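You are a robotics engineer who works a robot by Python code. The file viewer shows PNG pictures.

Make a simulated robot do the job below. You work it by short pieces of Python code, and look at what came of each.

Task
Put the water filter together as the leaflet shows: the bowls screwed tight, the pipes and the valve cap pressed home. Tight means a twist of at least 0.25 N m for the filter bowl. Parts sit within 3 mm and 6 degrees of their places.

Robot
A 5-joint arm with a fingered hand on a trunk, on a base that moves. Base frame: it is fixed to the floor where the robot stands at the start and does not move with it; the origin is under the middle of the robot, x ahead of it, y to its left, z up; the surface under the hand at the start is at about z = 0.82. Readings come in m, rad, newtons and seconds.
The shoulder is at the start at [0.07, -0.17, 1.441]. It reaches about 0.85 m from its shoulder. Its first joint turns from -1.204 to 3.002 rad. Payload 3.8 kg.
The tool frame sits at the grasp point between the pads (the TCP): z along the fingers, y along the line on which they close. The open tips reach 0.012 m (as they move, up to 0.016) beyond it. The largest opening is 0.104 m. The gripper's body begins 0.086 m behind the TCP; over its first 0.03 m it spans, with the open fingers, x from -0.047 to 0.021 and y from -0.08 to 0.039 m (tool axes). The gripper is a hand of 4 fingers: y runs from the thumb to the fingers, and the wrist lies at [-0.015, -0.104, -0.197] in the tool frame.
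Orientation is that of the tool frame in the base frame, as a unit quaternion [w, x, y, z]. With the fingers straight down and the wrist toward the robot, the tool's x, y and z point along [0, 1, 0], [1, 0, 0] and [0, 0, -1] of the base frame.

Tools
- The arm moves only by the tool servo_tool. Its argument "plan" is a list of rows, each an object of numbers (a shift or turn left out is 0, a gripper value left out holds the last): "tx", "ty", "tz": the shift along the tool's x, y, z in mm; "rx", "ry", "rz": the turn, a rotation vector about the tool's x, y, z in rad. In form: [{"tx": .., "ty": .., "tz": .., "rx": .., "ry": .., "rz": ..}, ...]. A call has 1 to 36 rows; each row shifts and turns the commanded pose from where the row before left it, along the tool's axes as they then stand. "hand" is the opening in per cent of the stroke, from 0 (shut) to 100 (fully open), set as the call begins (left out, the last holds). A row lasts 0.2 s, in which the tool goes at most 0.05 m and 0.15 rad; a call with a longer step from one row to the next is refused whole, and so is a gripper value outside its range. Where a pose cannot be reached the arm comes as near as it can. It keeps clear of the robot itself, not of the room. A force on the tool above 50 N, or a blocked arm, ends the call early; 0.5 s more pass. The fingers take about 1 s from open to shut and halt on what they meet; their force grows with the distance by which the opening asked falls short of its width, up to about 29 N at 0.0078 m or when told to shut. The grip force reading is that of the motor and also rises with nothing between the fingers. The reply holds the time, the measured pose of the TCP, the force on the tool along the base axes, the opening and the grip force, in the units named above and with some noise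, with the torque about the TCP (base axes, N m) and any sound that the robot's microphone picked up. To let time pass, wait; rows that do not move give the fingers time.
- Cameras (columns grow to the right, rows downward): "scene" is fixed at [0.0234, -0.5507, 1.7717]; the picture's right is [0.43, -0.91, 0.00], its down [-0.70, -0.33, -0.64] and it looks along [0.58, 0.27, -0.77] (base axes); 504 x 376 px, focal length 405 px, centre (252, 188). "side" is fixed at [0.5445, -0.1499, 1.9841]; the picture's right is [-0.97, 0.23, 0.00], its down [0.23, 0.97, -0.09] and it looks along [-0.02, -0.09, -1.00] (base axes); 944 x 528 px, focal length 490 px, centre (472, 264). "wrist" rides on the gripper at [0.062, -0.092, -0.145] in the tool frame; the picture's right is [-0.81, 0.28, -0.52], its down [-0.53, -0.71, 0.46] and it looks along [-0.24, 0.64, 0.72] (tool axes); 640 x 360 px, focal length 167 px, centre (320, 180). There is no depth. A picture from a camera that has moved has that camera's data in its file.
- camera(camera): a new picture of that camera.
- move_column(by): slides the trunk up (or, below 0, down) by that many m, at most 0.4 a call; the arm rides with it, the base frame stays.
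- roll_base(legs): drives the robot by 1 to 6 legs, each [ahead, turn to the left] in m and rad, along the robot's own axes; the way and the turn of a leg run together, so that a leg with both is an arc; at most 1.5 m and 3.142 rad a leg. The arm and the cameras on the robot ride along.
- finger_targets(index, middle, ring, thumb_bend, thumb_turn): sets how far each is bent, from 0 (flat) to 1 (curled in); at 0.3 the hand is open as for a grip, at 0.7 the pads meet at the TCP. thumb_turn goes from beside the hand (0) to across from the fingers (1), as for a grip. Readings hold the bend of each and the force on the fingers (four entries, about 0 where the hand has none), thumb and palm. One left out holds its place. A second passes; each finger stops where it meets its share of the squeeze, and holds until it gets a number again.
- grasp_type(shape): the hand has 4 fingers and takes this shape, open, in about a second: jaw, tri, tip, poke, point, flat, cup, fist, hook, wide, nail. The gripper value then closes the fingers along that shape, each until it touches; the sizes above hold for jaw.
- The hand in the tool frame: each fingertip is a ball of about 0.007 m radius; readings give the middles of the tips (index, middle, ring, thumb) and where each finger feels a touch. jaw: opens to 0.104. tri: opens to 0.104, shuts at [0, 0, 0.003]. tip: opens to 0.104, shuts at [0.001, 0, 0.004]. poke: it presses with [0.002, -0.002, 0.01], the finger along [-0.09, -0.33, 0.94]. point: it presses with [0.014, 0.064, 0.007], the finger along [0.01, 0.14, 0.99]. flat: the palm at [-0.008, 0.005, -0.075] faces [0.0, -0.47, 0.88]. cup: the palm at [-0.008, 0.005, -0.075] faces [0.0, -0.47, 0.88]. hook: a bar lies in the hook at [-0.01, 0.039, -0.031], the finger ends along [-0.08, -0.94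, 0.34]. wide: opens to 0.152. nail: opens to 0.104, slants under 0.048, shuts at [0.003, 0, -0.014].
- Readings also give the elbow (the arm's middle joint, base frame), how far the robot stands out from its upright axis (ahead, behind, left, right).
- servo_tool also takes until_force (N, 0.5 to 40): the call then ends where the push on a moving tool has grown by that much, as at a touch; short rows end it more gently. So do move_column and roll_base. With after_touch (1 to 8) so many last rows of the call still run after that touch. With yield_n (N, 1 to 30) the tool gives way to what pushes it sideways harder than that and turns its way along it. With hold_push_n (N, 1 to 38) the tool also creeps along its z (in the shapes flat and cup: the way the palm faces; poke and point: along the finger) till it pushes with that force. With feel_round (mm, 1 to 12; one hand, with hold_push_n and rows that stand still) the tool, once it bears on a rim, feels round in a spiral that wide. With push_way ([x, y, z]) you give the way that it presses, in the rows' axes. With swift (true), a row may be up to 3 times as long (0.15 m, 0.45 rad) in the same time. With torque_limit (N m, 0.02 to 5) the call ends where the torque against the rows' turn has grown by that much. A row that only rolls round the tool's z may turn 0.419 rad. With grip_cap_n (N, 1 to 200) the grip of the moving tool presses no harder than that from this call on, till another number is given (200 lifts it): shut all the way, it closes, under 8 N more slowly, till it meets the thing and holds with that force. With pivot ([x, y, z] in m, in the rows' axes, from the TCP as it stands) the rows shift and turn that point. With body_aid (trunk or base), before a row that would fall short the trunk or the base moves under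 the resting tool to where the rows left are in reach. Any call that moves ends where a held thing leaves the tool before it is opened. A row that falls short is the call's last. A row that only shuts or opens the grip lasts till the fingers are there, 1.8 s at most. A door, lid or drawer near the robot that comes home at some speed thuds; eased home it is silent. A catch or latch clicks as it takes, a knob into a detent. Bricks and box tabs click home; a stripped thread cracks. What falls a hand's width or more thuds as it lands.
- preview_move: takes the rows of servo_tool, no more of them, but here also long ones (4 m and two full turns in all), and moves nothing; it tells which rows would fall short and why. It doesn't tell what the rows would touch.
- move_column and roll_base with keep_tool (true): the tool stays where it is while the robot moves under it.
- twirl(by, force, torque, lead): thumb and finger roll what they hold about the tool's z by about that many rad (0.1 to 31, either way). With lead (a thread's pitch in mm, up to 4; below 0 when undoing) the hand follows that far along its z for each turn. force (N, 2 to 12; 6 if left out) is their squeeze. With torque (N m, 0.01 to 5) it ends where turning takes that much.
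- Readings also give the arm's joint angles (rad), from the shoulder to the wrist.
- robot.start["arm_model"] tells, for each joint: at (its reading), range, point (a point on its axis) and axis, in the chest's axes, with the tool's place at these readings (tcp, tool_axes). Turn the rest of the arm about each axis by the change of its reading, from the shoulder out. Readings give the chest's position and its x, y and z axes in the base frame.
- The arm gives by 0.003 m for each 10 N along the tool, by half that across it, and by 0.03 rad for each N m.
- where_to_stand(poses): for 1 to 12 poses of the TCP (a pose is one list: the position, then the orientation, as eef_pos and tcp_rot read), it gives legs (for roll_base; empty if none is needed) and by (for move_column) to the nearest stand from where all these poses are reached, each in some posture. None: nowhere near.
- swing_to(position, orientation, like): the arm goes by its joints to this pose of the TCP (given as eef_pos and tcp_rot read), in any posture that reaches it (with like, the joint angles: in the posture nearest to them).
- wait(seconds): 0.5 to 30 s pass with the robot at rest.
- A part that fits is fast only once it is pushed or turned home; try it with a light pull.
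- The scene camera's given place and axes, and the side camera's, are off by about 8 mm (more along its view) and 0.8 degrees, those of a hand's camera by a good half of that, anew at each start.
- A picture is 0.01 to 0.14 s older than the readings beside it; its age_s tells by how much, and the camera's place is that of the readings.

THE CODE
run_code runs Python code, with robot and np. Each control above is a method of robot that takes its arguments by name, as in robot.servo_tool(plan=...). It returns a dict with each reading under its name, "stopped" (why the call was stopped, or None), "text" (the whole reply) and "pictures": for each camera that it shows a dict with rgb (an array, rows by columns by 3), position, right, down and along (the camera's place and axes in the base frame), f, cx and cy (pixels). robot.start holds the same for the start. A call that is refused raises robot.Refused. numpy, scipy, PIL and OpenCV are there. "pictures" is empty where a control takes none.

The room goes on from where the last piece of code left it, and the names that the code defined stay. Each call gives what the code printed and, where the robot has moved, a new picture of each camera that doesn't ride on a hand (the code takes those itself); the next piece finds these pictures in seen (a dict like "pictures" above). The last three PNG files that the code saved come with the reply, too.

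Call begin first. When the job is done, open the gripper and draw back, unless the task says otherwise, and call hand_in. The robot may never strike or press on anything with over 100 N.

Request:
begin()

```text
The code runs in /workdir/runs/start0.
time_s: 0.0
eef_pos: [0.3492, -0.4873, 0.9809]
tcp_rot: [0.0, 0.707, 0.707, 0.0]
ft_force: [0.4, -0.1, -0.6]
torque: [0.0, 0.03, 0.0]
opening: 0.1034
gripper_force: 0.0
shape: jaw
bend: [0.3, 0.3, 0.3, 0.3, 0.97]
finger forces: [0.1, 0.0, 0.0, 0.0, 0.0, 0.0]
fingertips: [[0.0054, 0.0585, 0.0034], [-0.0112, 0.0591, 0.0043], [-0.0277, 0.0588, 0.0], [0.0003, -0.058, 0.0021]]
joint angles: [-0.925, 1.511, 0.0, 1.698, 0.0, -0.127, 1.511]
elbow: [0.072, -0.5096, 1.4091]
trunk travel left (down, up): [-0.894, 0.046]
robot x, y, heading: [-0.0012, -0.0019, 0.002]
stands out: [0.424, 0.272, 0.309, 0.575]
chest position: [-0.0008, 0.0004, 1.4416]
chest axes: [[1.0, 0.0, 0.0], [0.0, 1.0, 0.0003], [0.0, -0.0003, 1.0]]
at 0 s; pictures: scene, side
```

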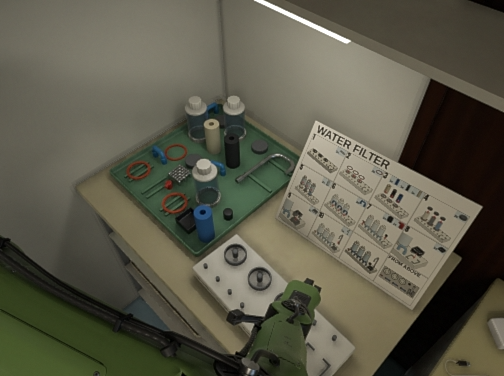

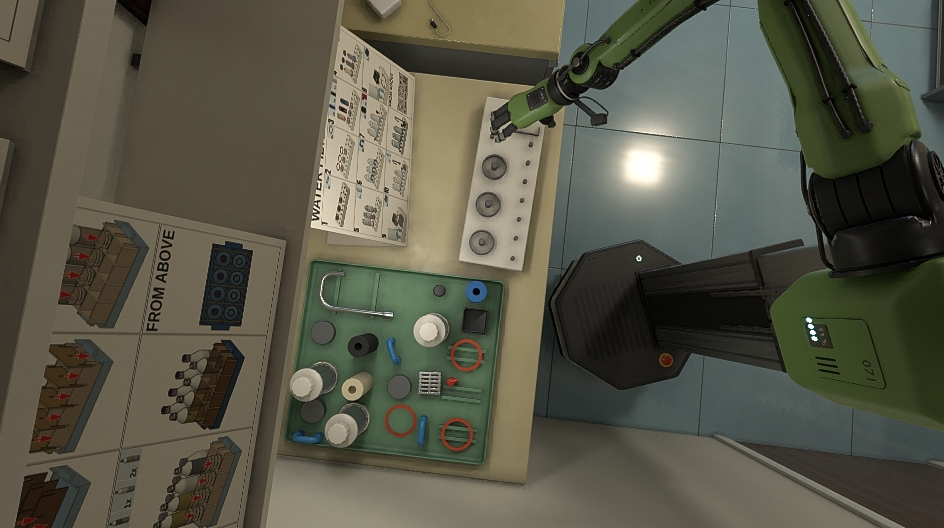

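```python
import numpy as np, cv2, json
from PIL import Image
print({k:(v if k!='pictures' else list(v.keys())) for k,v in robot.start.items()})
r=robot.camera(camera='wrist')
print(r.keys())
p=r['pictures']['wrist']
print({k:v for k,v in p.items() if k!='rgb'})
Image.fromarray(p['rgb']).resize((1280,720),Image.LANCZOS).save('w.png')
s=robot.start['pictures']['scene']['rgb']
Image.fromarray(s).crop((260,110,500,320)).resize((1440,1260),Image.LANCZOS).save('s.png')
s=robot.start['pictures']['side']['rgb']
Image.fromarray(s).crop((270,240,540,480)).resize((1350,1200),Image.LANCZOS).save('s2.png')
```

```text
{'stopped': None, 'text': 'time_s: 0.0\neef_pos: [0.3492, -0.4873, 0.9809]\ntcp_rot: [0.0, 0.707, 0.707, 0.0]\nft_force: [0.4, -0.1, -0.6]\ntorque: [0.0, 0.03, 0.0]\nopening: 0.1034\ngripper_force: 0.0\nshape: jaw\nbend: [0.3, 0.3, 0.3, 0.3, 0.97]\nfinger forces: [0.1, 0.0, 0.0, 0.0, 0.0, 0.0]\nfingertips: [[0.0054, 0.0585, 0.0034], [-0.0112, 0.0591, 0.0043], [-0.0277, 0.0588, 0.0], [0.0003, -0.058, 0.0021]]\njoint angles: [-0.925, 1.511, 0.0, 1.698, 0.0, -0.127, 1.511]\nelbow: [0.072, -0.5096, 1.4091]\ntrunk travel left (down, up): [-0.894, 0.046]\nrobot x, y, heading: [-0.0012, -0.0019, 0.002]\nstands out: [0.424, 0.272, 0.309, 0.575]\nchest position: [-0.0008, 0.0004, 1.4416]\nchest axes: [[1.0, 0.0, 0.0], [0.0, 1.0, 0.0003], [0.0, -0.0003, 1.0]]', 'time_s': 0.0, 'eef_pos': [0.3492, -0.4873, 0.9809], 'tcp_rot': [0.0, 0.707, 0.707, 0.0], 'ft_force': [0.4, -0.1, -0.6], 'torque': [0.0, 0.03, 0.0], 'opening': 0.1034, 'gripper_force': 0.0, 'shape': 'jaw', 'bend': [0.3, 0.3, 0.3, 0.3, 0.97], 'finger forces': [0.1, 0.0, 0.0, 0.0, 0.0, 0.0], 'fingertips': [[0.0054, 0.0585, 0.0034], [-0.0112, 0.0591, 0.0043], [-0.0277, 0.0588, 0.0], [0.0003, -0.058, 0.0021]], 'joint angles':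 [-0.925, 1.511, 0.0, 1.698, 0.0, -0.127, 1.511], 'elbow': [0.072, -0.5096, 1.4091], 'trunk travel left (down, up)': [-0.894, 0.046], 'robot x, y, heading': [-0.0012, -0.0019, 0.002], 'stands out': [0.424, 0.272, 0.309, 0.575], 'chest position': [-0.0008, 0.0004, 1.4416], 'chest axes': [[1.0, 0.0, 0.0], [0.0, 1.0, 0.0003], [0.0, -0.0003, 1.0]], 'pictures': ['scene', 'wrist', 'side'], 'arm_model': {'at': [-0.92502, 1.51146, 0.0, 1.6989, 0.0, -0.12828, 1.51146], 'range': [[-1.15192, 2.96706], [-0.40143, 2.56563], [0.0, 0.0], [0.03491, 2.51327], [0.0, 0.0], [-2.00713, 2.00713], [-3.00197, 3.00197]], 'point': [[0.07, -0.1, 0.0001], [0.07, -0.1691, 0.0001], [0.0652, -0.2708, -0.0035], [0.0717, -0.5081, -0.0356], [0.1273, -0.5259, -0.1111], [0.2436, -0.5013, -0.2629], [0.2767, -0.5014, -0.3068]], 'axis': [[0.0, -1.0, 0.0003], [-0.6018, 0.0002, 0.7986], [0.0, 0.0, 0.0], [0.7972, -0.0591, 0.6008], [0.0, 0.0, 0.0], [0.7972, -0.0591, 0.6008], [0.6018, -0.0003, -0.7986]], 'slides': [False, False, False, False, False, False, False], 'tcp': [0.348, -0.4864, -0.4601], 'tool_axes': [[0.0001, 1.0, -0.0003], [1.0, -0.0001, 0.0], [0.0, -0.0003, -1.0]]}}
dict_keys(['stopped', 'text', 'taken', 'pictures'])
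{'position': array([ 0.2578, -0.426 ,  1.1259]), 'right': array([ 0.2745, -0.8101,  0.5181]), 'down': array([-0.7138, -0.5326, -0.4547]), 'along': array([ 0.6443, -0.245 , -0.7244]), 'f': 166.9, 'cx': 320.0, 'cy': 180.0, 'age_s': 0.088}
at 0 s; pictures: w.png, s.png, s2.png
```

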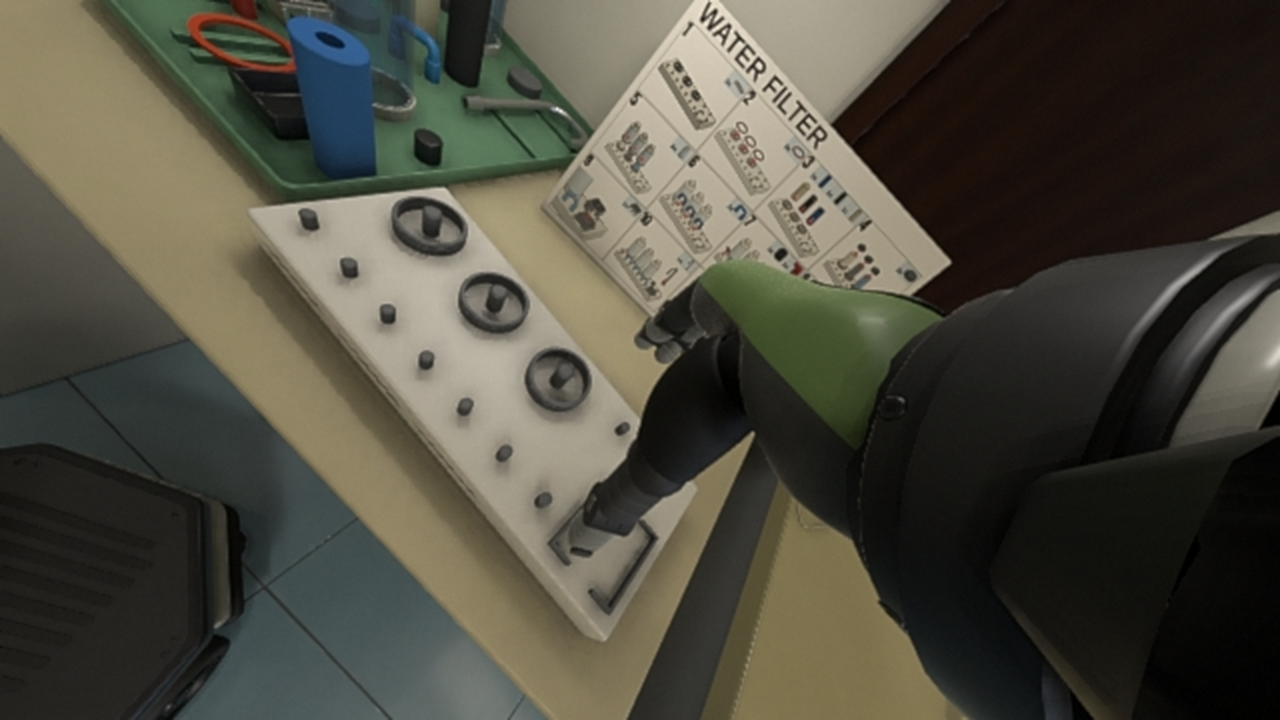

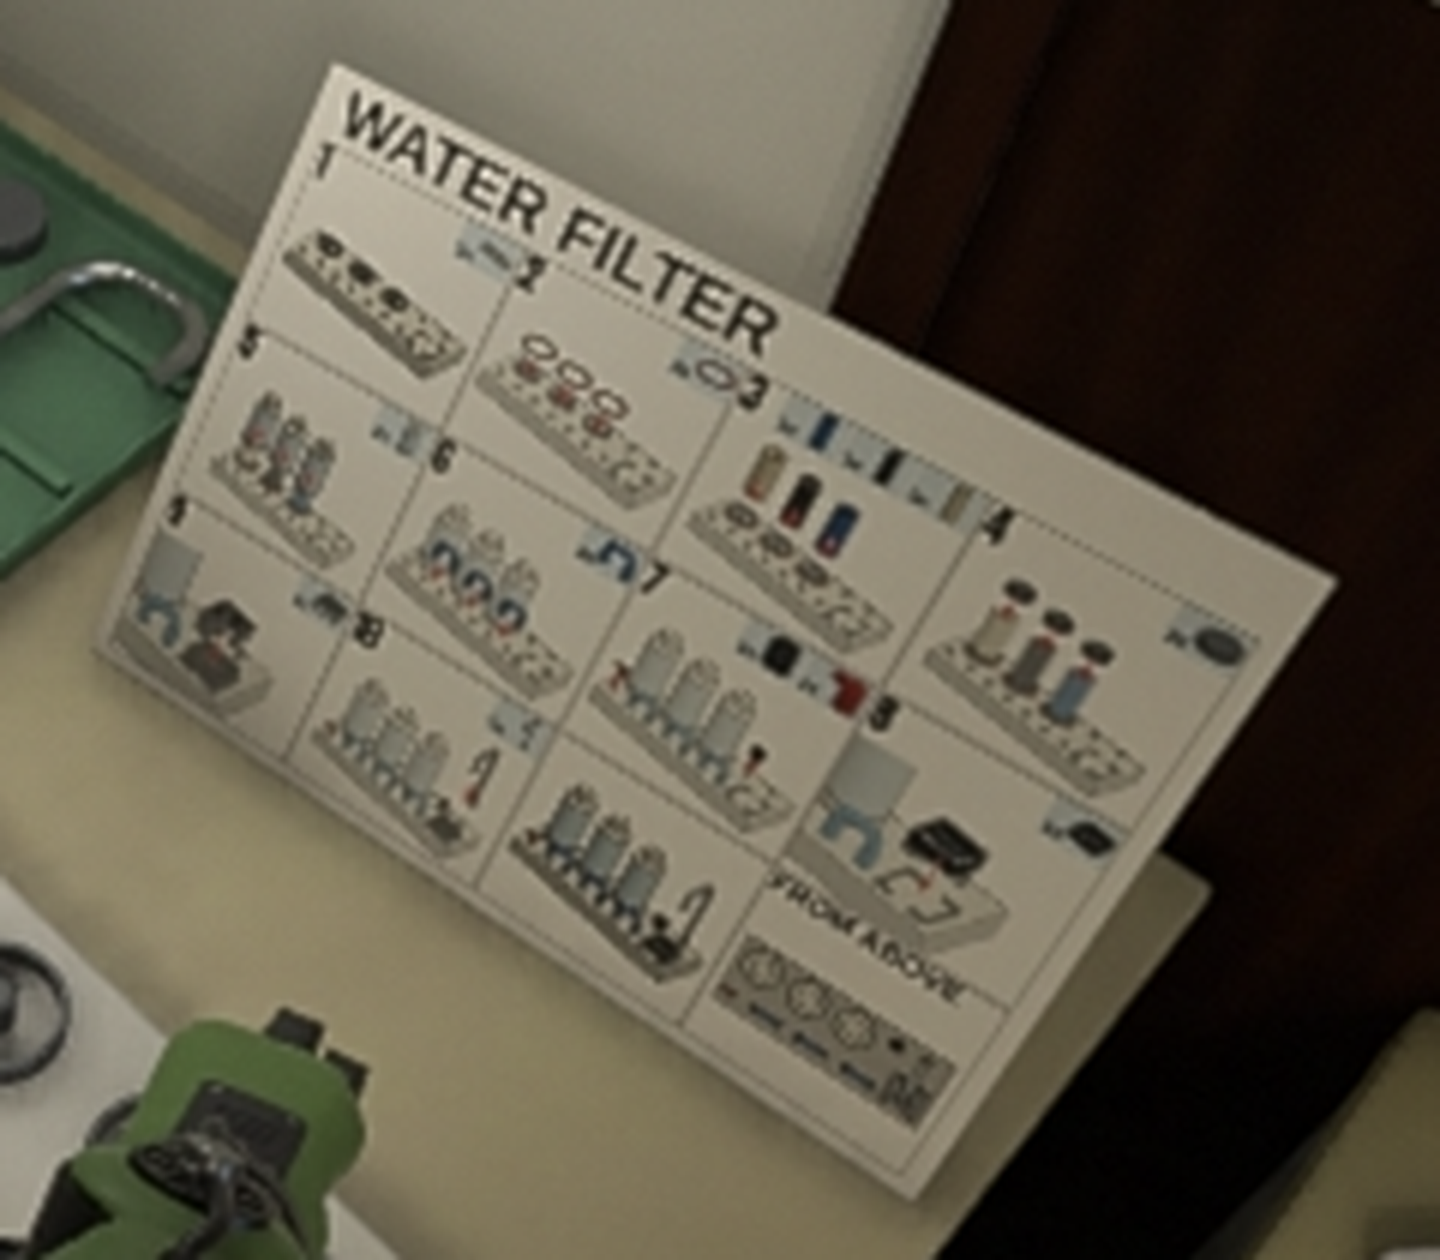

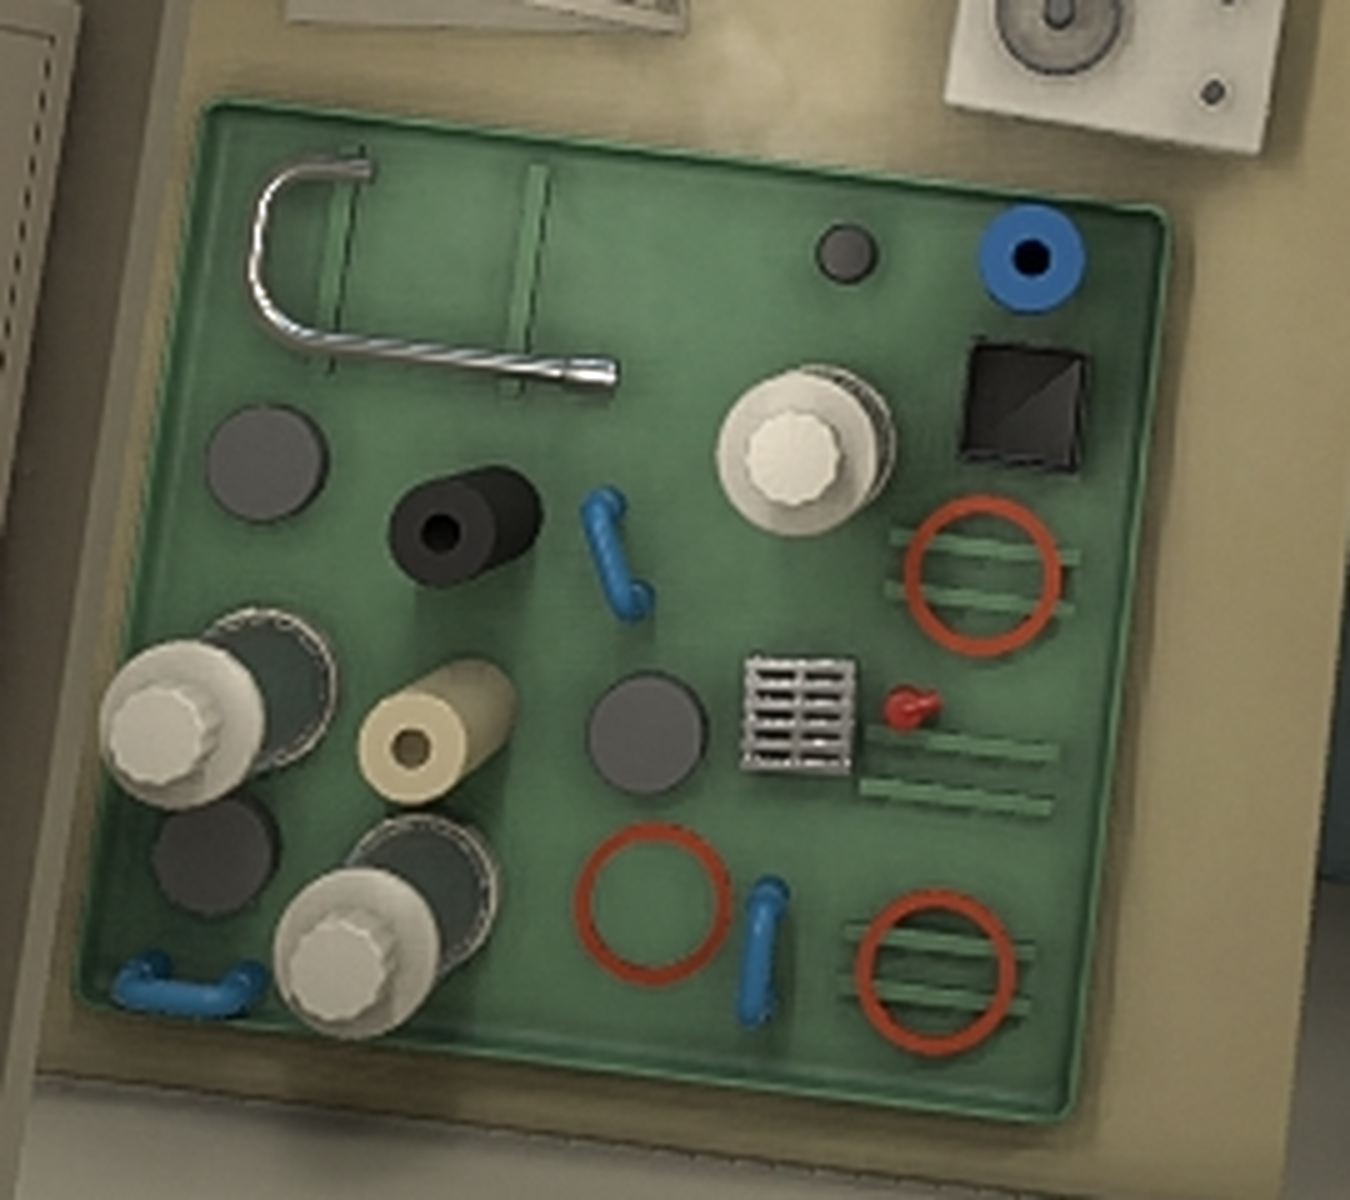

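```python
import time
from scipy.spatial.transform import Rotation as Rot
from scipy.optimize import least_squares
np.set_printoptions(precision=4,suppress=True,linewidth=160)
AM=robot.start['arm_model']
JI=[0,1,3,5,6]
def q2R(q): return Rot.from_quat([q[1],q[2],q[3],q[0]]).as_matrix()
def R2q(R):
    q=Rot.from_matrix(R).as_quat(); return [float(q[3]),float(q[0]),float(q[1]),float(q[2])]
def rv(v): return Rot.from_rotvec(v).as_matrix()
_at=np.array(AM['at']);_pt=np.array(AM['point']);_ax=np.array(AM['axis']);_tcp=np.array(AM['tcp']);_TR=np.array(AM['tool_axes']).T
_u,_s,_v=np.linalg.svd(_TR);_TR=_u@_v
LO=np.array([AM['range'][i][0] for i in JI]);HI=np.array([AM['range'][i][1] for i in JI])
def fk(q5,full=False):
    R=np.eye(3);t=np.zeros(3);pts=[]
    for k,i in enumerate(JI):
        pts.append(R@_pt[i]+t)
        a=_ax[i]/np.linalg.norm(_ax[i]);Ri=rv(a*(q5[k]-_at[i]));ti=_pt[i]-Ri@_pt[i]
        t=R@ti+t;R=R@Ri
    if full: return R@_tcp+t,R@_TR,pts
    return R@_tcp+t,R@_TR
def Rdown(yaw):
    # yaw = direction of tool y in the base frame
    y=np.array([np.cos(yaw),np.sin(yaw),0]);z=np.array([0,0,-1.]);return np.array([np.cross(y,z),y,z]).T
def ik(p,R,base=(0,0,0),q0=None,h0=1.44):
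    Rb=rv([0,0,base[2]]);pl=Rb.T@(np.array(p)-np.array([base[0],base[1],0]));Rl=Rb.T@R
    def f(x):
        pp,RR=fk(x[:5]);pp=pp+np.array([0,0,x[5]])
        return np.r_[pp-pl,0.3*Rot.from_matrix(RR@Rl.T).as_rotvec()]
    x0=np.r_[_at[JI] if q0 is None else q0,h0]
    lo=np.r_[LO,0.548];hi=np.r_[HI,1.487]
    s=least_squares(f,np.clip(x0,lo+1e-4,hi-1e-4),bounds=(lo,hi))
    return s.x,np.linalg.norm(s.fun)
for p in [(0.35,-0.487,0.98),(0.45,-0.3,0.9),(0.45,-0.1,0.9),(0.6,-0.2,0.9),(0.6,0.1,0.9)]:
    print(p)
    for yaw in np.radians([-90,-60,-30,-15,0,15,30,45,60,90,120]):
        x,e=ik(p,Rdown(yaw))
        print('  ',round(np.degrees(yaw)),x,round(e,4))
```

```text
(0.35, -0.487, 0.98)
   -90 [-0.1656  0.6669  1.6831 -1.5547  1.6727  1.487 ] 0.0053
   -60 [-0.3651  0.7607  1.7688 -1.1712  1.4208  1.487 ] 0.0214
   -30 [-1.0202  1.6579  1.8866 -0.6225  2.0942  1.427 ] 0.0
   -15 [-0.935   1.5284  1.7945 -0.3801  1.7388  1.4362] 0.0
   0 [-0.925   1.5191  1.697  -0.1261  1.5192  1.4386] 0.0
   15 [-0.9424  1.5654  1.6055  0.1218  1.3546  1.4321] 0.0
   30 [-0.9711  1.6384  1.5188  0.3585  1.2098  1.4193] 0.0
   45 [-1.0076  1.7256  1.4357  0.5806  1.0683  1.4027] 0.0
   60 [-1.0537  1.8209  1.3555  0.7835  0.9203  1.3855] 0.0
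   90 [-1.1519  2.0089  1.1959  1.136   0.5986  1.3511] 0.0147
   120 [-1.1519  2.1801  0.981   1.5594  0.3351  1.268 ] 0.0793
(0.45, -0.3, 0.9)
   -90 [ 0.1372  0.4417  1.9673 -2.0071  1.5039  1.3013] 0.0789
   -60 [ 0.1691  0.4645  2.2014 -2.0071  1.0332  1.2283] 0.0357
   -30 [-1.1519  2.4558  2.179  -0.9178  2.8967  1.2822] 0.0438
   -15 [-1.1519  2.5321  2.1422 -0.8324  2.7586  1.2857] 0.003
   0 [-0.9248  2.32    2.1895 -0.6186  2.3201  1.2371] 0.0
   15 [-0.8286  2.1909  2.1395 -0.3759  1.9891  1.2234] 0.0
   30 [-0.7876  2.1433  2.0571 -0.12    1.743   1.2163] 0.0
   45 [-0.7654  2.1541  1.9652  0.1408  1.5514  1.2043] 0.0
   60 [-0.7463  2.203   1.8724  0.401   1.391   1.1838] 0.0
   90 [-0.6963  2.3648  1.6885  0.9153  1.1044  1.1152] 0.0
   120 [-0.7892  2.5499  1.5206  1.2582  0.7107  1.0939] 0.0
(0.45, -0.1, 0.9)
   -90 [ 0.1443  0.1275  1.9323 -2.0071  1.5239  1.3397] 0.1838
   -60 [ 0.1543  0.1422  2.2401 -2.0071  0.9792  1.251 ] 0.1522
   -30 [-0.8649  2.5656  2.5133 -0.9237  3.002   1.184 ] 0.1516
   -15 [-0.7199  2.5656  2.5133 -0.7668  2.8183  1.15  ] 0.1264
   0 [-0.558   2.5656  2.5133 -0.5825  2.6342  1.1102] 0.104
   15 [-0.397   2.5656  2.5    -0.371   2.4684  1.0697] 0.0864
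   30 [-0.2524  2.5656  2.4333 -0.0936  2.3152  1.029 ] 0.0767
   45 [-0.1613  2.5656  2.3621  0.1522  2.1484  0.9999] 0.0785
   60 [-0.1975  2.477   2.327   0.2766  1.8725  1.0131] 0.0883
   90 [-0.3075  2.4303  2.2356  0.546   1.3565  1.0418] 0.1133
   120 [-0.4632  2.5656  2.1021  0.8173  0.8498  1.0668] 0.1344
(0.6, -0.2, 0.9)
   -90 [ 0.5934  0.2248  1.5465 -2.0071  1.419   1.2489] 0.1528
   -60 [ 0.6434  0.2319  1.7851 -2.0071  0.8839  1.1598] 0.1127
   -30 [-0.8782  2.5656  2.009  -0.4904  3.002   1.1791] 0.1352
   -15 [-0.7526  2.5656  2.0141 -0.3592  2.8035  1.1356] 0.1091
   0 [-0.6221  2.5656  1.9913 -0.1715  2.6136  1.0872] 0.0892
   15 [-0.5011  2.5656  1.943   0.0517  2.4343  1.0378] 0.0788
   30 [-0.4155  2.5656  1.887   0.2636  2.2528  1.    ] 0.0817
   45 [-0.3789  2.5656  1.8394  0.4384  2.0524  0.9828] 0.0962
   60 [-0.3856  2.5656  1.7972  0.5882  1.8249  0.9834] 0.1154
   90 [-0.4933  2.5656  1.7019  0.8637  1.2925  1.0152] 0.1465
   120 [-0.6523  2.5656  1.586   1.1023  0.7321  1.0568] 0.1614
(0.6, 0.1, 0.9)
   -90 [ 1.9477 -0.4014  0.0349 -2.0071  1.931   0.9024] 0.1505
   -60 [-0.6341  2.5388  2.4506 -0.73    3.002   1.1124] 0.4162
   -30 [-0.4405  2.5656  2.4161 -0.4629  3.002   1.0553] 0.348
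   -15 [-0.3216  2.5656  2.4044 -0.3262  2.9484  1.0196] 0.33
   0 [-0.2327  2.5656  2.395  -0.2223  2.78    0.996 ] 0.3187
   15 [-0.1643  2.5656  2.3825 -0.1173  2.6109  0.9797] 0.3135
   30 [-0.1196  2.5656  2.3678 -0.0142  2.4321  0.9712] 0.3148
   45 [-0.0997  2.5231  2.3682  0.0728  2.2058  0.9737] 0.3219
   60 [-0.1144  2.3648  2.3994  0.1278  1.8873  0.991 ] 0.3301
   90 [-0.1879  2.289   2.3683  0.323   1.368   1.0194] 0.3505
   120 [-0.335   2.473   2.236   0.5826  0.8424  1.0498] 0.3725
at 0 s; pictures: none, as the robot has not moved
```

```python
P0=robot.start['pictures']
def ray(p,u,v):
    d=np.array(p['along'])+np.array(p['right'])*(u-p['cx'])/p['f']+np.array(p['down'])*(v-p['cy'])/p['f']
    return np.array(p['position']),d/np.linalg.norm(d)
def onz(p,u,v,z):
    o,d=ray(p,u,v);return o+d*(z-o[2])/d[2]
def proj(p,X):
    X=np.array(X,float)-np.array(p['position'])
    z=X@np.array(p['along'])
    return np.stack([p['cx']+p['f']*(X@np.array(p['right']))/z,p['cy']+p['f']*(X@np.array(p['down']))/z],-1)
def tri(obs):
    A=np.zeros((3,3));b=np.zeros(3)
    for p,u,v in obs:
        o,d=ray(p,u,v);M=np.eye(3)-np.outer(d,d);A+=M;b+=M@o
    X=np.linalg.solve(A,b)
    return X,[np.round(proj(p,X)-[u,v],1).tolist() for p,u,v in obs]
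sc,sd=P0['scene'],P0['side']
for n,a,b in [('base corner FL',(193,267),(522,270)),('base corner BL',(239,235),(459,260)),('table corner FL',(76,186),(526,483)),('leaf TL',(316,121),(311,228)),('leaf BL',(276,218),(407,245)),('leaf BR',(412,310),(415,73)),('bowl1 top',(204,164),(428.5,331)),('blue top',(203,211),(476,292)),('tray FL',(111,175),(484,463)),('tray FR',(198,256),(503,282)),('table BR',(462,258),(400,72))]:
    print(n,tri([(sc,*a),(sd,*b)]))
for uv in [(526,483),(556,82),(280,457),(535,415)]: print(uv,onz(sd,*uv,0.8),onz(sd,*uv,0))
Image.fromarray(sc['rgb']).crop((90,80,310,270)).resize((1320,1140),Image.LANCZOS).save('s.png')
Image.fromarray(sc['rgb']).resize((1512,1128),Image.LANCZOS).save('s1.png')
Image.fromarray(sd['rgb']).resize((1888,1056),Image.LANCZOS).save('s2.png')
```

```text
base corner FL (array([ 0.4118, -0.2059,  0.861 ]), [[0.6, -0.1], [0.5, 0.4]])
base corner BL (array([ 0.5487, -0.2644,  0.8546]), [[-0.3, 0.1], [-0.2, -0.2]])
table corner FL (array([0.5151, 0.2692, 0.8252]), [[1.1, -0.0], [1.2, 0.9]])
leaf TL (array([ 0.7997, -0.3622,  1.0924]), [[-0.7, 0.2], [-0.7, -0.7]])
leaf BL (array([ 0.6593, -0.3284,  0.8315]), [[0.4, -0.1], [0.4, 0.4]])
leaf BR (array([ 0.546 , -0.7319,  0.8384]), [[1.3, -0.3], [0.8, 1.1]])
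bowl1 top (array([ 0.6398, -0.1224,  0.981 ]), [[1.0, -0.2], [1.0, 0.9]])
blue top (array([ 0.5272, -0.1785,  0.9405]), [[0.8, -0.1], [0.8, 0.7]])
tray FL (array([0.5987, 0.2045, 0.8214]), [[0.8, -0.0], [0.9, 0.7]])
tray FR (array([ 0.4585, -0.1901,  0.8311]), [[0.6, -0.1], [0.6, 0.5]])
table BR (array([ 0.5922, -0.7237,  0.9915]), [[-26.9, 3.0], [-12.8, -23.7]])
(526, 483) [0.5166 0.2757 0.8   ] [0.4977 0.5632 0.    ]
(556, 82) [ 0.2085 -0.6495  0.8   ] [-0.0184 -0.987   0.    ]
(280, 457) [1.0632 0.0847 0.8   ] [1.4136 0.2432 0.    ]
(535, 415) [0.4584 0.1302 0.8   ] [0.4003 0.3194 0.    ]
at 0 s; pictures: s.png, s1.png, s2.png
```

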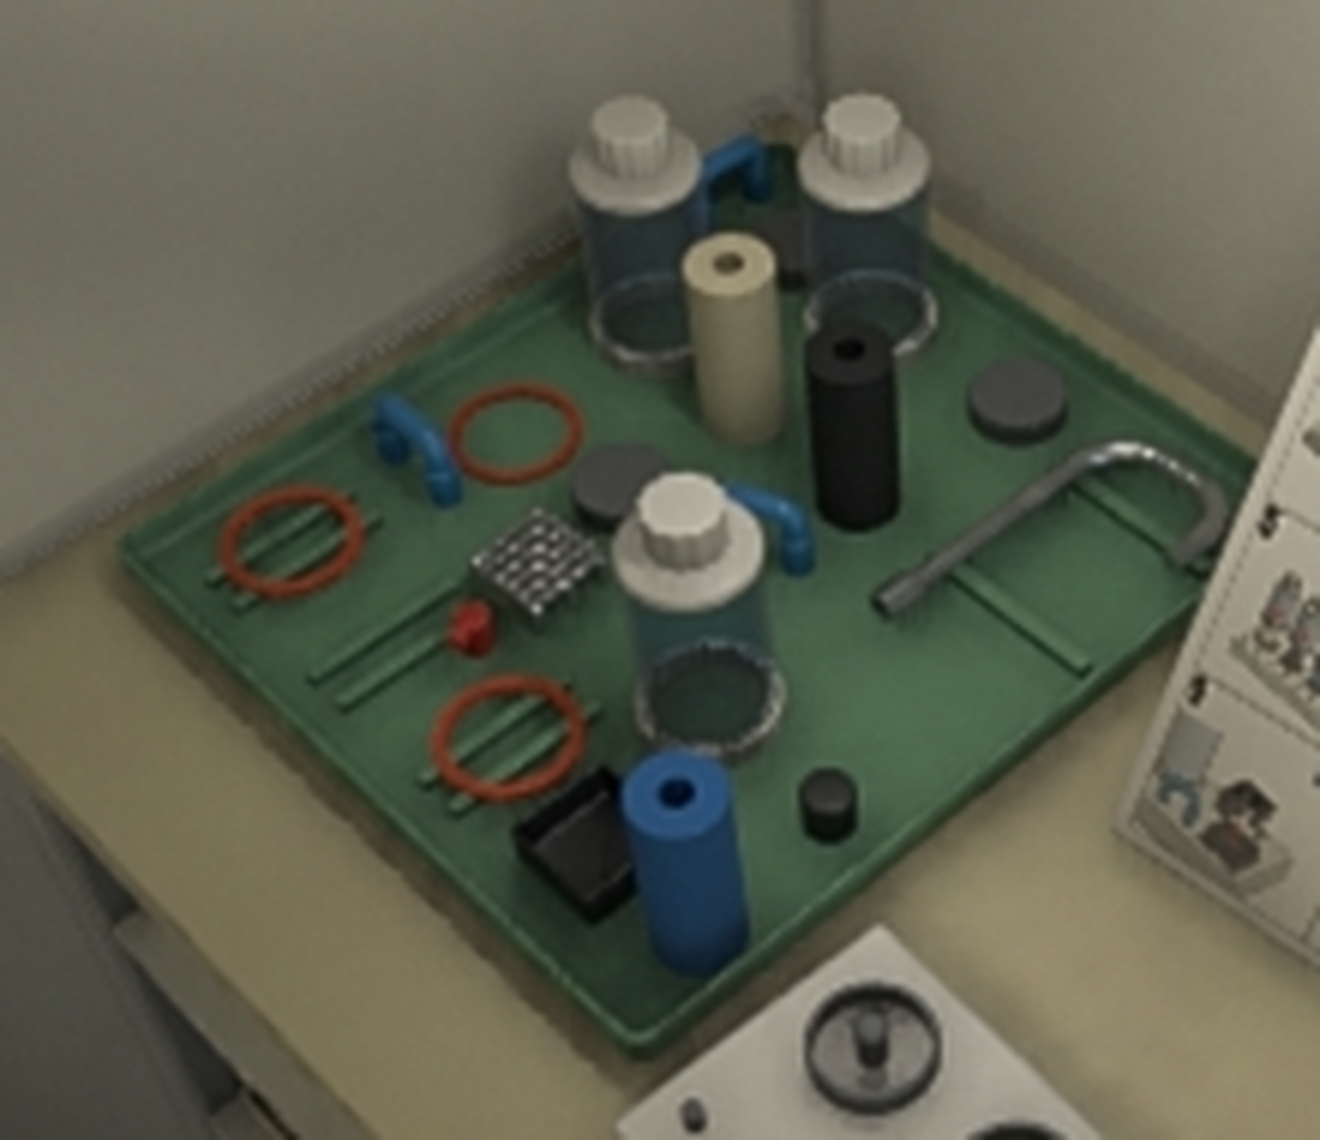

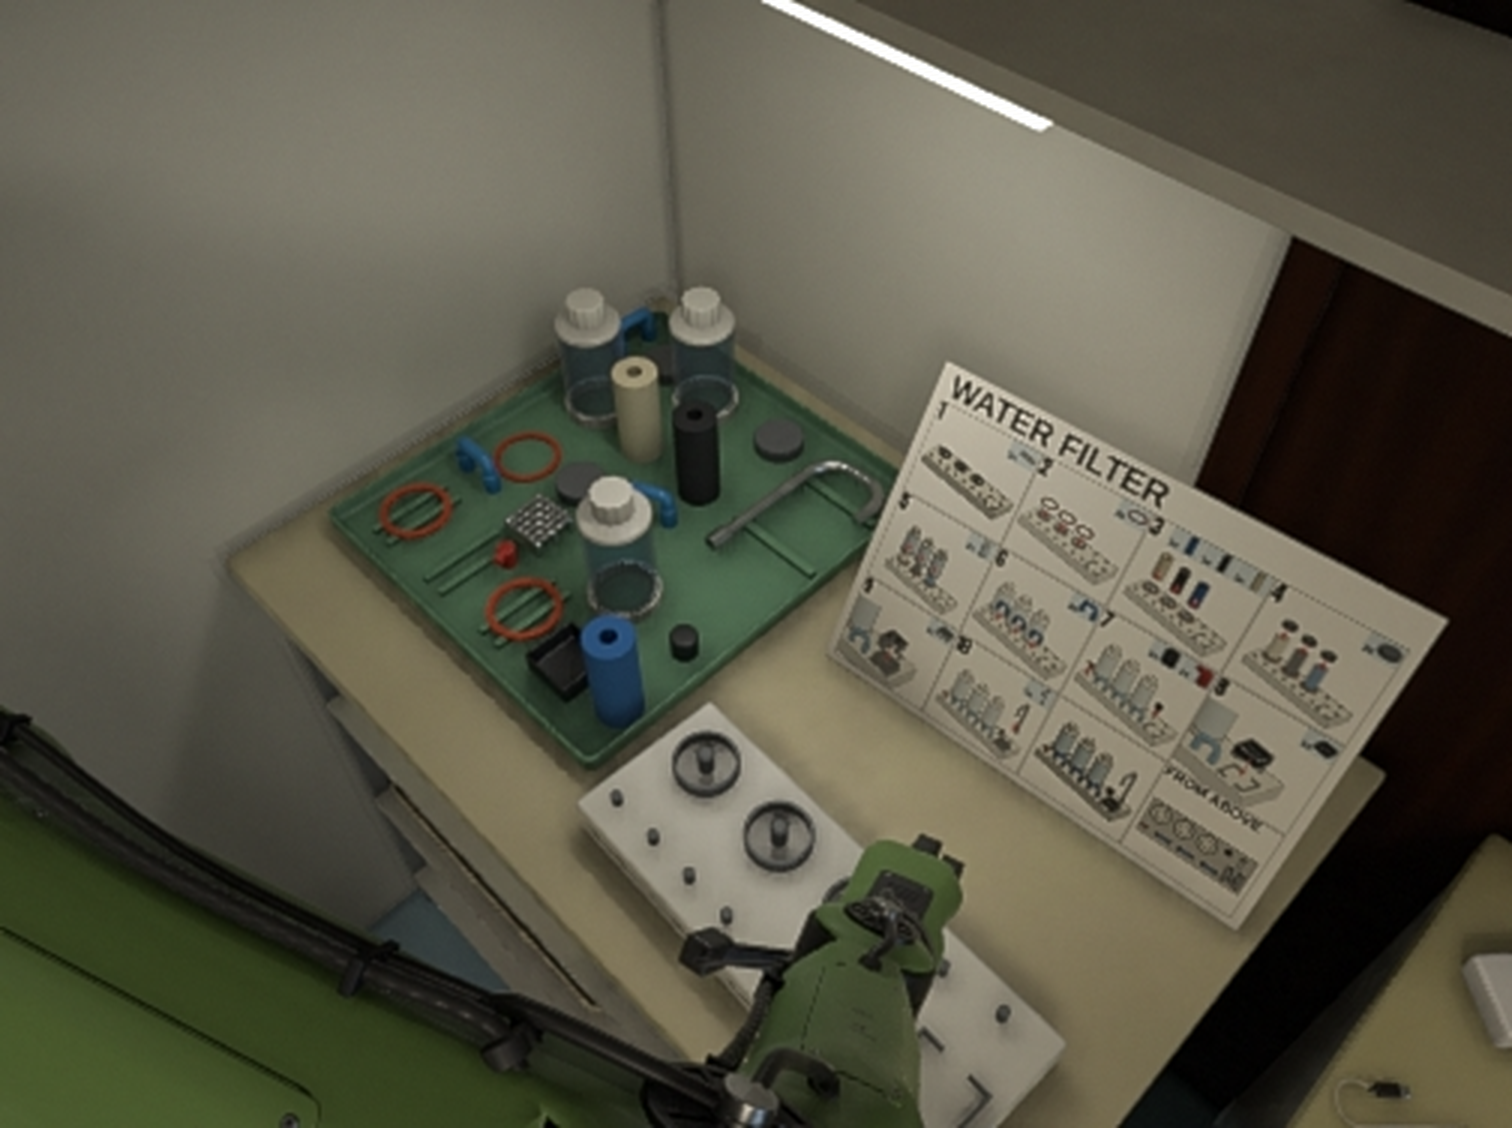

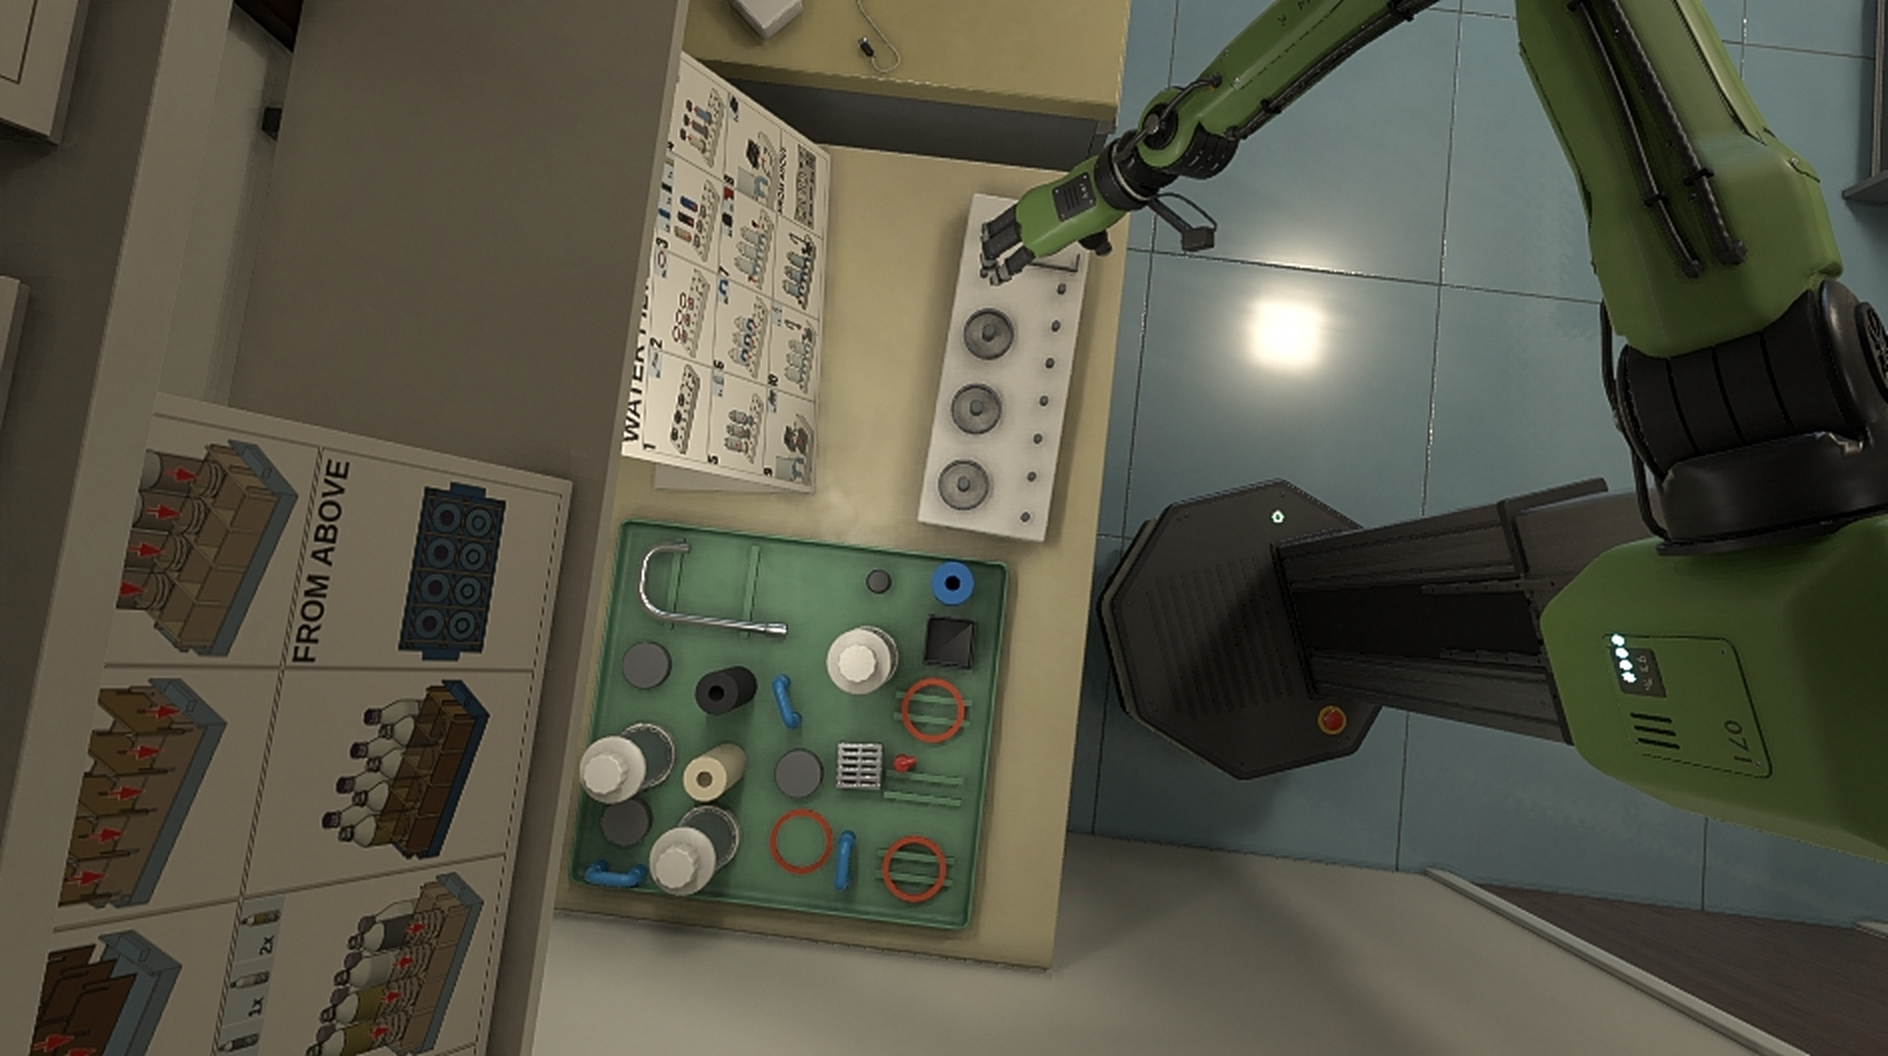

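```python
TH=np.radians(-18.4)
RT=rv([0,0,TH])
def toT(p): return (RT.T@np.array(p,float).T).T
def frT(p): return (RT@np.array(p,float).T).T
def plane(p,a,b):
    o,d1=ray(p,*a);_,d2=ray(p,*b);n=np.cross(d1,d2);return n/np.linalg.norm(n),o
def hit(p,uv,pl):
    o,d=ray(p,*uv);n,o2=pl;return o+d*((o2-o)@n)/(d@n)
pl=plane(sd,(343,0),(268,528))
for uv in [(252,0),(504,112),(275,0),(504,96)]: print('shelf',toT(hit(sc,uv,pl)))
for n,uv,z in [('tableFL',(526,483),.82),('tableFR',(556,87),.82),('trayFL',(484,463),.83),('trayFR',(503,282),.83),('trayBR',(311,260),.83),('trayBL',(285,441),.83),('bFL',(522,270),.855),('bBL',(459,260),.855),('bBR',(486,97),.855),('wallfloor',(535,416),0),('wallfloor',(713,436),0),('base',(550,302),0.2),('base',(641,239),0.2),('base',(622,389),0.2),('base',(560,357),0.2),('base',(572,259),0.2)]:
    X=onz(sd,*uv,z);print(n,X,toT(X))
# fast FK and IK
def rod(a,t):
    K=np.array([[0,-a[2],a[1]],[a[2],0,-a[0]],[-a[1],a[0],0]]);return np.eye(3)+np.sin(t)*K+(1-np.cos(t))*K@K
_A=[_ax[i]/np.linalg.norm(_ax[i]) for i in JI]
def fkJ(q):
    R=np.eye(3);t=np.zeros(3);P=[];A=[]
    for k,i in enumerate(JI):
        P.append(R@_pt[i]+t);A.append(R@_A[k])
        Ri=rod(_A[k],q[k]-_at[i]);t=R@(_pt[i]-Ri@_pt[i])+t;R=R@Ri
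    p=R@_tcp+t;P=np.array(P);A=np.array(A)
    J=np.zeros((6,6));J[:3,:5]=np.cross(A,p-P).T;J[3:,:5]=A.T;J[2,5]=1
    return p,R@_TR,J,P
print(fkJ([0,0,0,0,0]))
```

```text
shelf [0.7695 0.0304 1.3954]
shelf [ 0.753  -0.4652  1.4082]
shelf [ 0.7587 -0.0377  1.4214]
shelf [ 0.7437 -0.4558  1.4356]
tableFL [0.5171 0.2685 0.82  ] [0.4059 0.418  0.82  ]
tableFR [ 0.2174 -0.6286  0.82  ] [ 0.4047 -0.5279  0.82  ]
trayFL [0.5999 0.1999 0.83  ] [0.5061 0.379  0.83  ]
trayFR [ 0.4595 -0.1915  0.83  ] [ 0.4964 -0.0367  0.83  ]
trayBR [ 0.889  -0.3476  0.83  ] [ 0.9533 -0.0492  0.83  ]
trayBL [1.0318 0.0466 0.83  ] [0.9644 0.3699 0.83  ]
bFL [ 0.412  -0.2074  0.855 ] [ 0.4564 -0.0667  0.855 ]
bBL [ 0.5483 -0.2638  0.855 ] [ 0.6035 -0.0772  0.855 ]
bBR [ 0.3958 -0.629   0.855 ] [ 0.5741 -0.4719  0.855 ]
wallfloor [0.4012 0.3232 0.    ] [0.2787 0.4333 0.    ]
wallfloor [-0.2625  0.5608  0.    ] [-0.4261  0.4493  0.    ]
base [ 0.2643 -0.104   0.2   ] [ 0.2837 -0.0153  0.2   ]
base [-0.1174 -0.25    0.2   ] [-0.0325 -0.2743  0.2   ]
base [0.0903 0.2563 0.2   ] [0.0048 0.2717 0.2   ]
base [0.2779 0.0954 0.2   ] [0.2335 0.1782 0.2   ]
base [ 0.1475 -0.2374  0.2   ] [ 0.2149 -0.1787  0.2   ]
(array([ 0.0347, -0.1543, -0.8433]), array([[ 0.0001,  0.7987, -0.6018],
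       [ 1.    , -0.0003, -0.0002],
       [-0.0003, -0.6018, -0.7987]]), array([[ 0.8434,  0.    ,  0.5038,  0.2203,  0.0151,  0.    ],
       [-0.    , -0.8434, -0.    , -0.    ,  0.0353,  0.    ],
       [-0.0353, -0.0148, -0.065 , -0.0354, -0.    ,  1.    ],
       [ 0.    , -1.    ,  0.    ,  0.    ,  0.0001,  0.    ],
       [-1.    , -0.    , -1.    , -1.    , -0.0003,  0.    ],
       [ 0.0003, -0.    ,  0.0003,  0.0003, -1.    ,  0.    ]]), array([[ 0.07  , -0.1   ,  0.0001],
       [ 0.07  , -0.1691,  0.0001],
       [ 0.0996, -0.1692, -0.3395],
       [ 0.07  , -0.1693, -0.623 ],
       [ 0.07  , -0.1694, -0.678 ]]))
at 0 s; pictures: none, as the robot has not moved
```

```python
_p0,_R0,_J0,_P0=fkJ([0,0,0,0,0])
S0=_P0[1].copy();E0=_P0[2]-S0;F0=_P0[3]-_P0[2];L2=np.linalg.norm(F0)
Wt=_R0.T@(_P0[3]-_p0);Ht=_R0.T@np.array([0,0,-1.]);Nt=_R0.T@np.array([0,1.,0])
print(Wt,Ht)
HMIN,HMAX=0.548,1.487
def wrap(a): return (a+np.pi)%(2*np.pi)-np.pi
def newton(p,R,x,it=8):
    x=np.array(x,float)
    for _ in range(it):
        pp,RR,J,_P=fkJ(x[:5]);pp=pp+[0,0,x[5]]
        e=np.r_[p-pp,Rot.from_matrix(R@RR.T).as_rotvec()]
        if np.abs(e).max()<1e-6: break
        x+=np.linalg.solve(J.T@J+1e-8*np.eye(6),J.T@e)
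    return x,np.abs(e).max()
Hs=np.linspace(0.75,1.55,161)
def ikall(p,R,marg=0.03,polish=False):
    # p,R in robot frame; gives list of [q0,q1,q3,q5,q6,H]
    p=np.array(p,float);W=p+R@Wt;h=R@Ht
    D=W-S0-np.outer(Hs,[0,0,1.]);n0=np.cross(D,h);n0/=np.linalg.norm(n0,axis=1)[:,None]+1e-12
    out=[]
    for s1 in (1,-1):
        n=n0*s1
        for s2 in (1,-1):
            q1=s2*np.arccos(np.clip(n[:,1],-1,1));q0=np.arctan2(n[:,0]*s2,-n[:,2]*s2)
            a=np.stack([np.cos(q0),0*q0,np.sin(q0)],1);zz=np.cross(a,n)
            E=a*E0[0]+zz*E0[2];g=np.linalg.norm(D-E,axis=1)-L2
            for i in np.where(g[:-1]*g[1:]<0)[0]:
                if abs(wrap(q0[i+1]-q0[i]))>0.5: continue
                t=g[i]/(g[i]-g[i+1]);L=lambda v:v[i]*(1-t)+v[i+1]*t
                Q0=q0[i]+t*wrap(q0[i+1]-q0[i]);Q1=L(q1)
                if not(LO[0]+marg<Q0<HI[0]-marg and LO[1]+marg<Q1<HI[1]-marg): continue
                Rs=rod(np.array([0,-1.,0]),Q0)@rod(np.array([-1.,0,0]),Q1)
                f=Rs.T@(L(D)-Rs@E0);Q3=wrap(np.arctan2(f[0],-f[2])-np.arctan2(F0[0],-F0[2]))
                hh=Rs.T@h;Q5=wrap(np.arctan2(hh[0],-hh[2])-Q3)
                Rw=Rs@rod(np.array([0,-1.,0]),Q3+Q5);M=Rw.T@R@_R0.T;Q6=-np.arctan2(M[1,0],M[0,0])
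                x=np.array([Q0,Q1,Q3,Q5,Q6,L(Hs)])
                if polish: x,_e=newton(p,R,x)
                if np.all(x[:5]>LO+marg) and np.all(x[:5]<HI-marg) and x[5]<HMAX: out.append(x)
    return out
print(ikall([0.348,-0.4864,0.9809],Rdown(0)))
def rng(l):
    if not l: return '-'
    s=[];a=b=l[0]
    for v in l[1:]:
        if v-b>10: s.append(f'{a}:{b}');a=v
        b=v
    s.append(f'{a}:{b}');return ','.join(s)
t=time.time()
for y in np.arange(0.2,-0.85,-0.1):
    row=[]
    for x in np.arange(0.1,0.85,0.1):
        row.append(rng([yw for yw in range(-175,180,10) if ikall([x,y,0.86],Rdown(np.radians(yw)))]).ljust(20))
    print('%.2f'%y,''.join(row))
print(time.time()-t)
```

```text
[-0.015  -0.1043 -0.1973] [0.0003 0.6018 0.7987]
[array([-0.9251,  1.5119,  1.6982, -0.1271,  1.5119,  1.4411])]
0.20 -                   -                   -                   -                   -                   -                   -                   -                   
0.10 -                   -                   -                   -                   -                   35:35               -                   -                   
0.00 -                   145:145             -                   175:175             25:35               25:25               5:15                -                   
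-0.10 -5:-5               -                   -                   15:15,175:175       -                   -                   5:5                 -                   
-0.20 75:105              85:125              -5:-5,55:115        25:75               -                   -                   -5:-5               -                   
-0.30 -155:-155,5:5       -5:25               -25:-25,-5:75       -35:125             -35:-25,-5:55       -25:-25             -15:-15             -                   
-0.40 -125:-105,5:15      -135:-75,-5:25      -145:-145,-85:55    -175:-165,-75:95    -55:-35,-15:75,175:175-45:-35,-5:25       -25:-15             -                   
-0.50 -105:-95,-5:25      -105:-75,-15:35     -135:55             -175:-145,-115:-55,-25:85-85:-55,-15:55      -55:15              -35:-25             -                   
-0.60 -85:-85,-25:25      -55:35              -155:-115,-45:55    -165:-75,-25:65     -95:-65,-35:25      -65:-15             -                   -                   
-0.70 -65:35              -55:45              -175:-105,-45:35    -125:15             -85:-15             -                   -                   -                   
-0.80 -175:-175,-125:-15  -155:-15            -125:-25            -95:-55             -                   -                   -                   -                   
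2.5191850662231445
at 0 s; pictures: none, as the robot has not moved
```

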